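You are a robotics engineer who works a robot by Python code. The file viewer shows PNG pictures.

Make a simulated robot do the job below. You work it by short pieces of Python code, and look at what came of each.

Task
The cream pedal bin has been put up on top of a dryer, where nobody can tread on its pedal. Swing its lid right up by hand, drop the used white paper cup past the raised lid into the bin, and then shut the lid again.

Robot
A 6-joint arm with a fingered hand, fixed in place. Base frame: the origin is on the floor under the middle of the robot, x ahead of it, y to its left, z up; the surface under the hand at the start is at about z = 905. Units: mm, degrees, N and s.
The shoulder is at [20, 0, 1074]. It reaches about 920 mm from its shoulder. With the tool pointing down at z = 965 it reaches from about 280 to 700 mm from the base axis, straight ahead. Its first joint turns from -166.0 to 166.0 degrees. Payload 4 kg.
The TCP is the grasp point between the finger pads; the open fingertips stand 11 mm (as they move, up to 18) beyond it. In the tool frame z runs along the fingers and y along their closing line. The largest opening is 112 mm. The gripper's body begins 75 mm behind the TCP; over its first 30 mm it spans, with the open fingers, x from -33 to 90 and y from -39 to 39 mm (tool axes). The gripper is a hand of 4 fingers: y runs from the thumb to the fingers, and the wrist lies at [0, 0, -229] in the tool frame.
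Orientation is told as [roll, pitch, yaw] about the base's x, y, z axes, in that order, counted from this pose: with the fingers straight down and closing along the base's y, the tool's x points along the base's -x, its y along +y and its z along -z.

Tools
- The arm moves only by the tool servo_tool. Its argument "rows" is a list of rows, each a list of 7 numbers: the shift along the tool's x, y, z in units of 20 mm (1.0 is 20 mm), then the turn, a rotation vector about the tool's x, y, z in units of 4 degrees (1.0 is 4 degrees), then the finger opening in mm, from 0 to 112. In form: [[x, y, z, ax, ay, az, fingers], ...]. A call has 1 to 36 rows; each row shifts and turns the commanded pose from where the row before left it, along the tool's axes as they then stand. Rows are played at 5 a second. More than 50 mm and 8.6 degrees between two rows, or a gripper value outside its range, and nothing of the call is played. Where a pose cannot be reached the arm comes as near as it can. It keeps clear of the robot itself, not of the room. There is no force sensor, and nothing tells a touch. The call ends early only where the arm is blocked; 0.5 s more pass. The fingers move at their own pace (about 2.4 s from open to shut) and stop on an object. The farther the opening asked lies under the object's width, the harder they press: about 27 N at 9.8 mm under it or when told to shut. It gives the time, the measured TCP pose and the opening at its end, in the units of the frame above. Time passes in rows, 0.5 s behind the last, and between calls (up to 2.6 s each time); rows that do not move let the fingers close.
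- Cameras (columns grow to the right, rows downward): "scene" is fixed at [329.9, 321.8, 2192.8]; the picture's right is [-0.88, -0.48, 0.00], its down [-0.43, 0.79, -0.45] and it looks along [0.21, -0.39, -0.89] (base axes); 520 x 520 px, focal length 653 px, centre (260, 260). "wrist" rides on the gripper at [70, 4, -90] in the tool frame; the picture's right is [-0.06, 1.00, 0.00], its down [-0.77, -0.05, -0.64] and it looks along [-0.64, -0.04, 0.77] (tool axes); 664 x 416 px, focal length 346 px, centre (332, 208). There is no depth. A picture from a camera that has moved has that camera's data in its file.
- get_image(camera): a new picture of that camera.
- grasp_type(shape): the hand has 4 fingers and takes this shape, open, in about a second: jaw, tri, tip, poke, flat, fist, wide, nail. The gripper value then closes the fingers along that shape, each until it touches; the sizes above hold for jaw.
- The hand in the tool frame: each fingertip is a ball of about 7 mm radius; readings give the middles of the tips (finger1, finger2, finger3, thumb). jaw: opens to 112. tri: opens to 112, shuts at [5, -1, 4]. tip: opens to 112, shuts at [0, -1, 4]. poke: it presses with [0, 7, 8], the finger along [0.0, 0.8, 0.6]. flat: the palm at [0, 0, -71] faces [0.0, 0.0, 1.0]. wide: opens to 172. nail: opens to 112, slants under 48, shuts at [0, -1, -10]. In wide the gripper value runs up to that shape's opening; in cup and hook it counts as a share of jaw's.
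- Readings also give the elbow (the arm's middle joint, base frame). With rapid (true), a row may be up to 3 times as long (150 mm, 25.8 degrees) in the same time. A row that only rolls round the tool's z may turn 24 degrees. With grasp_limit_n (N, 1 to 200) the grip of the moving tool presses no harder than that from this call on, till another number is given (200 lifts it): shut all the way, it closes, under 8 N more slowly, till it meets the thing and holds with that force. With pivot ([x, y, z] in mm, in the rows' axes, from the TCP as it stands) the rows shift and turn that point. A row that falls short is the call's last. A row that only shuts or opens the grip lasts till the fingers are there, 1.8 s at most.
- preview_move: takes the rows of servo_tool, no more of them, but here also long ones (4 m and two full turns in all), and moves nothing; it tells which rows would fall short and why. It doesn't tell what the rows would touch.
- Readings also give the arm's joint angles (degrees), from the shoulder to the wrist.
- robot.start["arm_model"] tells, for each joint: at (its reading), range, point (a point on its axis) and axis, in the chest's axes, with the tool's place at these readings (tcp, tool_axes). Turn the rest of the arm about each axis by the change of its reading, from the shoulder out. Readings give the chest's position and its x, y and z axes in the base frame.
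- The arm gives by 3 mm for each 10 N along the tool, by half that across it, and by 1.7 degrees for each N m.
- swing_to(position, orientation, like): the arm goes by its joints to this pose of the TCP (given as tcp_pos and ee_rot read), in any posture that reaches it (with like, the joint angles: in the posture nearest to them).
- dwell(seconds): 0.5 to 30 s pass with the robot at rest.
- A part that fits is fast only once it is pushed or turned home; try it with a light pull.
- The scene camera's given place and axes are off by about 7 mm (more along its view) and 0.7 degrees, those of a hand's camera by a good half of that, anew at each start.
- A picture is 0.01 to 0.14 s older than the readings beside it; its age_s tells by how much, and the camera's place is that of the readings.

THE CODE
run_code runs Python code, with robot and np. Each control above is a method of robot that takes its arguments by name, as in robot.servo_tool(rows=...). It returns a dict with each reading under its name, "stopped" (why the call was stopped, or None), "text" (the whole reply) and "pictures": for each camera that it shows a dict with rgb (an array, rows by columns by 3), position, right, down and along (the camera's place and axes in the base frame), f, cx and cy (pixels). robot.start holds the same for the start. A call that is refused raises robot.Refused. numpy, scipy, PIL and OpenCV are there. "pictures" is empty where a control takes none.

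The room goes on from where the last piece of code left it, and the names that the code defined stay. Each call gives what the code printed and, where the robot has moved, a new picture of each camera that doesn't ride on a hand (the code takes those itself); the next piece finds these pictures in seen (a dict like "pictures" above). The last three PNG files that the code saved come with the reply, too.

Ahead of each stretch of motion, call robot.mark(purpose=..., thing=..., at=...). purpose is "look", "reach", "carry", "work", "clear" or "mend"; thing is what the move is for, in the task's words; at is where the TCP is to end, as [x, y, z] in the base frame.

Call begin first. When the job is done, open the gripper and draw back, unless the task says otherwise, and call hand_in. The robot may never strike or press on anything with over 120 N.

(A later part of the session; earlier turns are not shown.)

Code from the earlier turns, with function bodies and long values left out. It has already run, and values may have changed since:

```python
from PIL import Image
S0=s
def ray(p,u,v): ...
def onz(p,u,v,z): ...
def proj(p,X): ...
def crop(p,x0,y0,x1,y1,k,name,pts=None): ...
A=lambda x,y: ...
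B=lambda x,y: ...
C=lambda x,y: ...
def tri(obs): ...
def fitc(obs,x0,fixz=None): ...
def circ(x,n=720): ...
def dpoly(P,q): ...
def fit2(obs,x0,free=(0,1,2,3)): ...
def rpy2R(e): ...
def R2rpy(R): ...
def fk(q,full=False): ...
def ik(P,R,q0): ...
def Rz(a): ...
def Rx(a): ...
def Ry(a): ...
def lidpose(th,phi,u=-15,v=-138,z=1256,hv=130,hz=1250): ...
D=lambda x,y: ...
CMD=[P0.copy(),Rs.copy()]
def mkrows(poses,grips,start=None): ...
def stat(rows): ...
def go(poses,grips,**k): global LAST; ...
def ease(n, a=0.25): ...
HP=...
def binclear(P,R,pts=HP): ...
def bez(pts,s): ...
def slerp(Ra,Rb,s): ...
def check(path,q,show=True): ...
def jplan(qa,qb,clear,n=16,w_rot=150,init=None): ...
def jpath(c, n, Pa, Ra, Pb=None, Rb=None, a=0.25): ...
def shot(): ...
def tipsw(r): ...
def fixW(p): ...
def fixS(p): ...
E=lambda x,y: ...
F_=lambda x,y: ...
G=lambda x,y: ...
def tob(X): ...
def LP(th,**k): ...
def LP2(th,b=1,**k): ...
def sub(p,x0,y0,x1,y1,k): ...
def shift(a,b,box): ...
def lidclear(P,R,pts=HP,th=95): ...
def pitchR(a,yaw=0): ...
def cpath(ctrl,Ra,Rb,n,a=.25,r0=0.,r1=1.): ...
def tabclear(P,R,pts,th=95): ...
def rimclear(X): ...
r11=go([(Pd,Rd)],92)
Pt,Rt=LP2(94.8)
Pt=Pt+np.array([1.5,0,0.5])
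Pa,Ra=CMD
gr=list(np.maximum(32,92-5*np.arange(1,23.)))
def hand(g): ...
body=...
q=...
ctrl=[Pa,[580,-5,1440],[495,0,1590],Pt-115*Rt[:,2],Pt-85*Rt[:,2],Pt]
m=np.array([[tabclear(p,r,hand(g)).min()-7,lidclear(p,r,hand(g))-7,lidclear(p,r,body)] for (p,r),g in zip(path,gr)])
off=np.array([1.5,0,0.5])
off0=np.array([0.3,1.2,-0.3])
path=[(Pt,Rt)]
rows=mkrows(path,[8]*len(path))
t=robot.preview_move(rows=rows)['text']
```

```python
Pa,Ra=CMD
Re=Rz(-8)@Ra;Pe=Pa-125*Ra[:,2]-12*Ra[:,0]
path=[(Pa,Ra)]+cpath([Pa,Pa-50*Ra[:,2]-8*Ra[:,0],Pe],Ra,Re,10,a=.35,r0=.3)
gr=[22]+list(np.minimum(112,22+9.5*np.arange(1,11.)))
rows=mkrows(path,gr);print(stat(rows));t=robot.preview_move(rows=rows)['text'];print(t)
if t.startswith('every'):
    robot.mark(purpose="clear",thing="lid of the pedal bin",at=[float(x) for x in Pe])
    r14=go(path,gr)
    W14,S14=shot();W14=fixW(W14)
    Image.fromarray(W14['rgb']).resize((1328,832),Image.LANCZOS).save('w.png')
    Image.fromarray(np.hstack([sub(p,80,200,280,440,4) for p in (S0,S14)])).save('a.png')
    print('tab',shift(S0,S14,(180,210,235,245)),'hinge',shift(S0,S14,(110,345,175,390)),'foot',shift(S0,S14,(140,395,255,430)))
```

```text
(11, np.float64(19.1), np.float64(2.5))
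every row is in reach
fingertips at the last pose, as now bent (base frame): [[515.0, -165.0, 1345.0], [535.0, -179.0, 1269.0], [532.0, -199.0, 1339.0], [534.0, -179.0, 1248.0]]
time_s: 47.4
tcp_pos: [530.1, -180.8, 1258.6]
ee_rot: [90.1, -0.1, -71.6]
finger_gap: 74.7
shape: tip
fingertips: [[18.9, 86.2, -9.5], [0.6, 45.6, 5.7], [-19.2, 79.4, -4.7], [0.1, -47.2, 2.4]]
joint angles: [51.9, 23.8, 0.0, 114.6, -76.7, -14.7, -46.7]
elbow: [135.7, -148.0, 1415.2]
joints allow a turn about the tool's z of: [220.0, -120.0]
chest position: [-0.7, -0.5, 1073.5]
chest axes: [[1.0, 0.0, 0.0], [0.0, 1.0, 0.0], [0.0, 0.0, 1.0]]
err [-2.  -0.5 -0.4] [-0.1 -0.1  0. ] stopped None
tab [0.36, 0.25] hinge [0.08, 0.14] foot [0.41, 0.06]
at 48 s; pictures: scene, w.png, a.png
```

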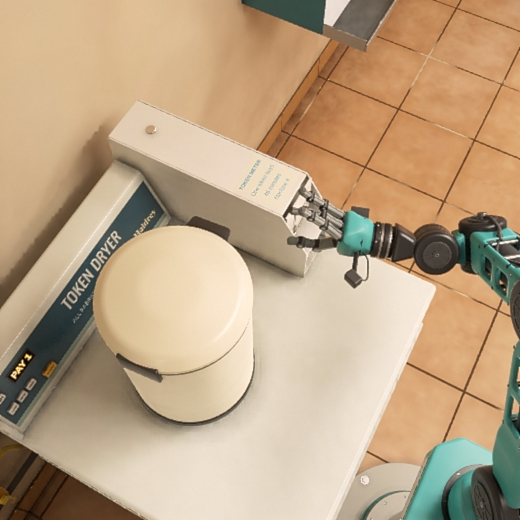

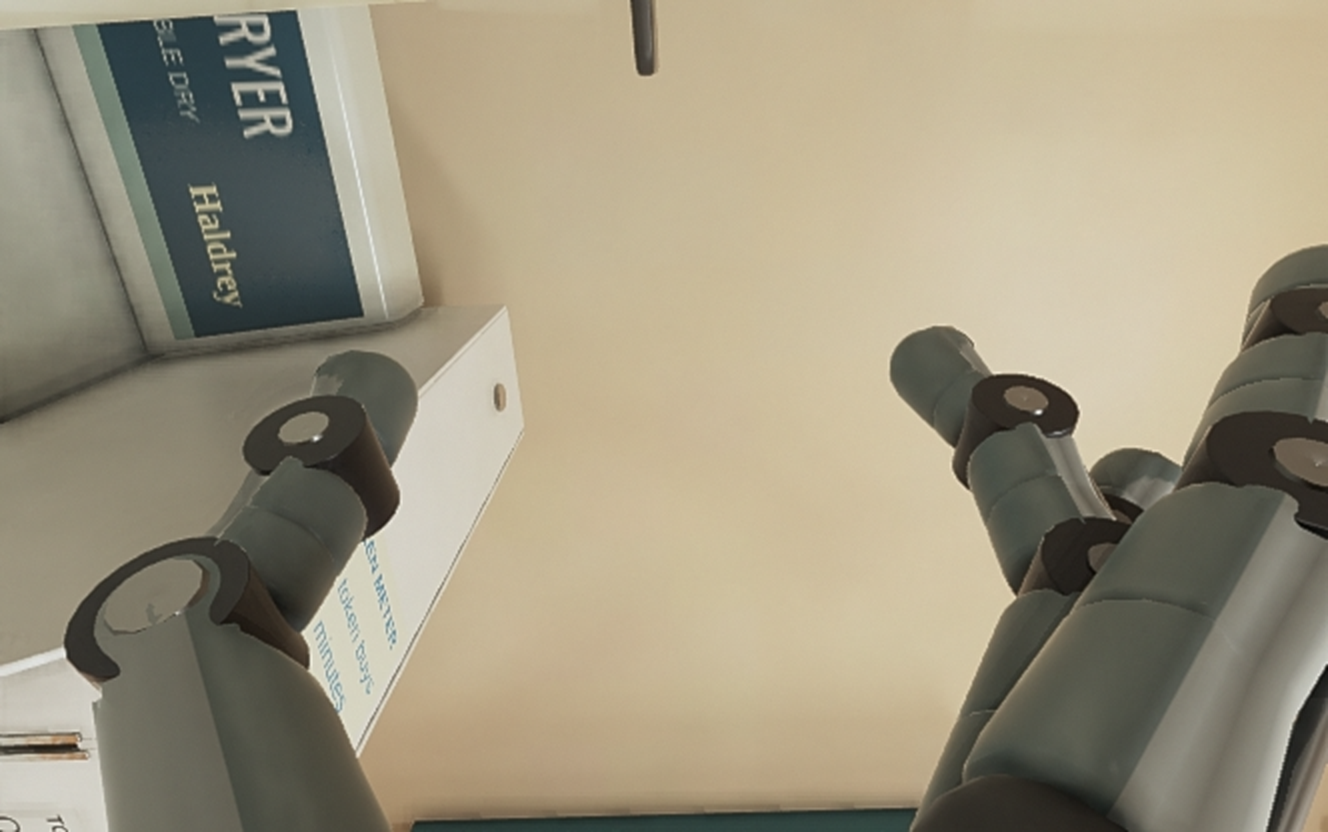

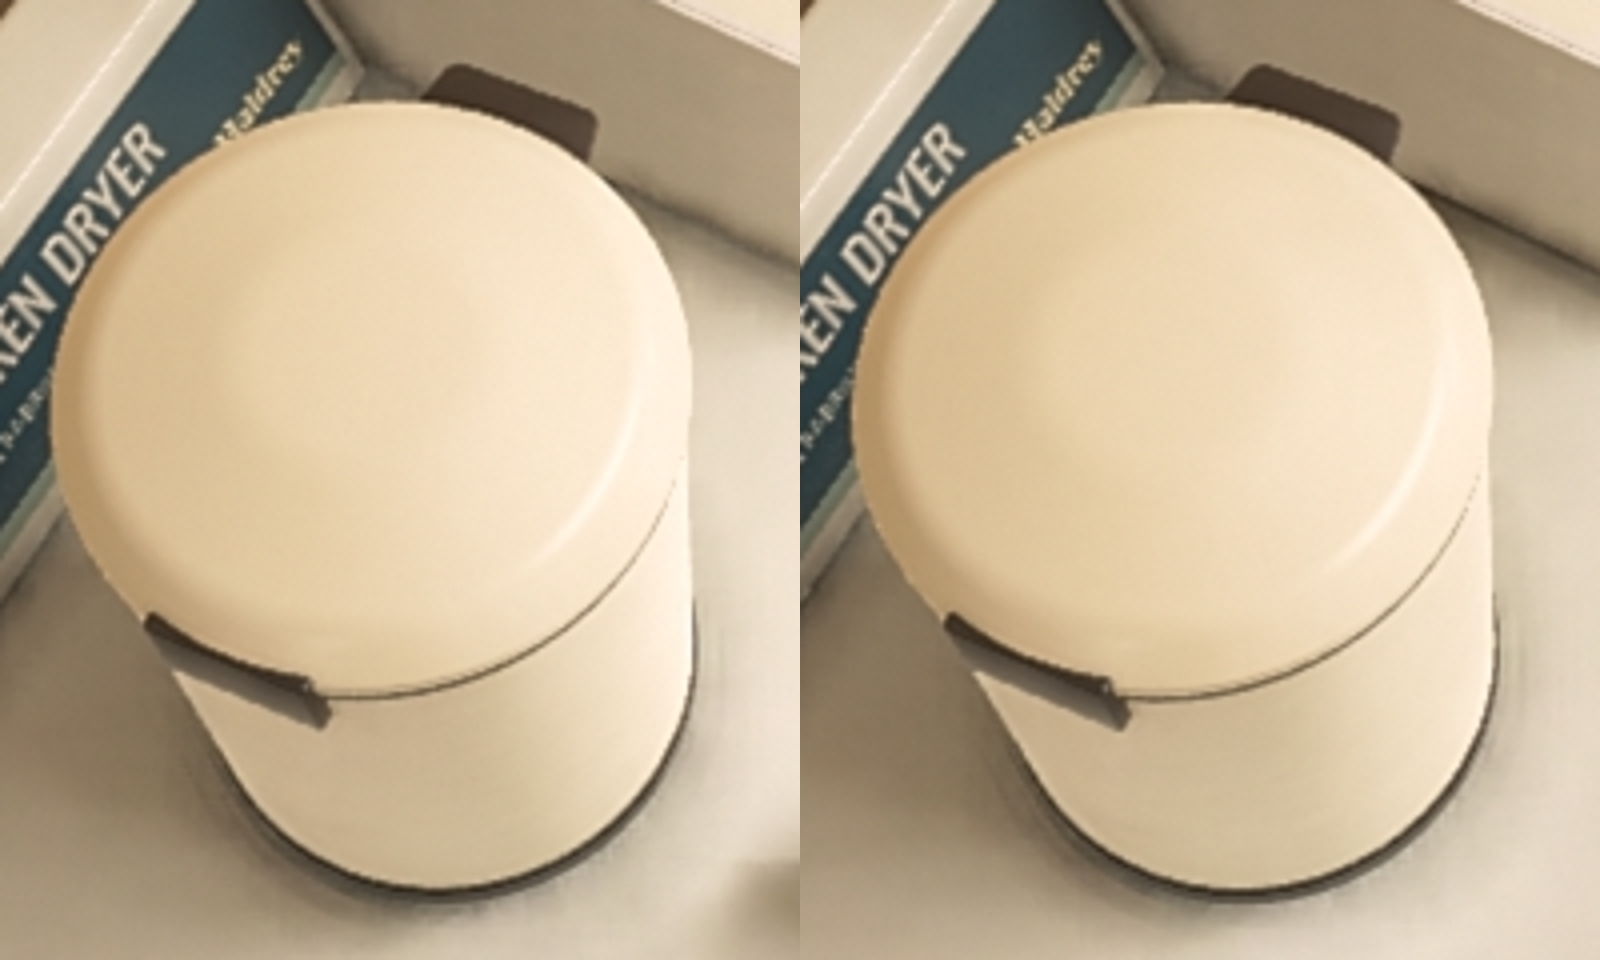

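Request:
hand_in()

```text
Handed in.
```

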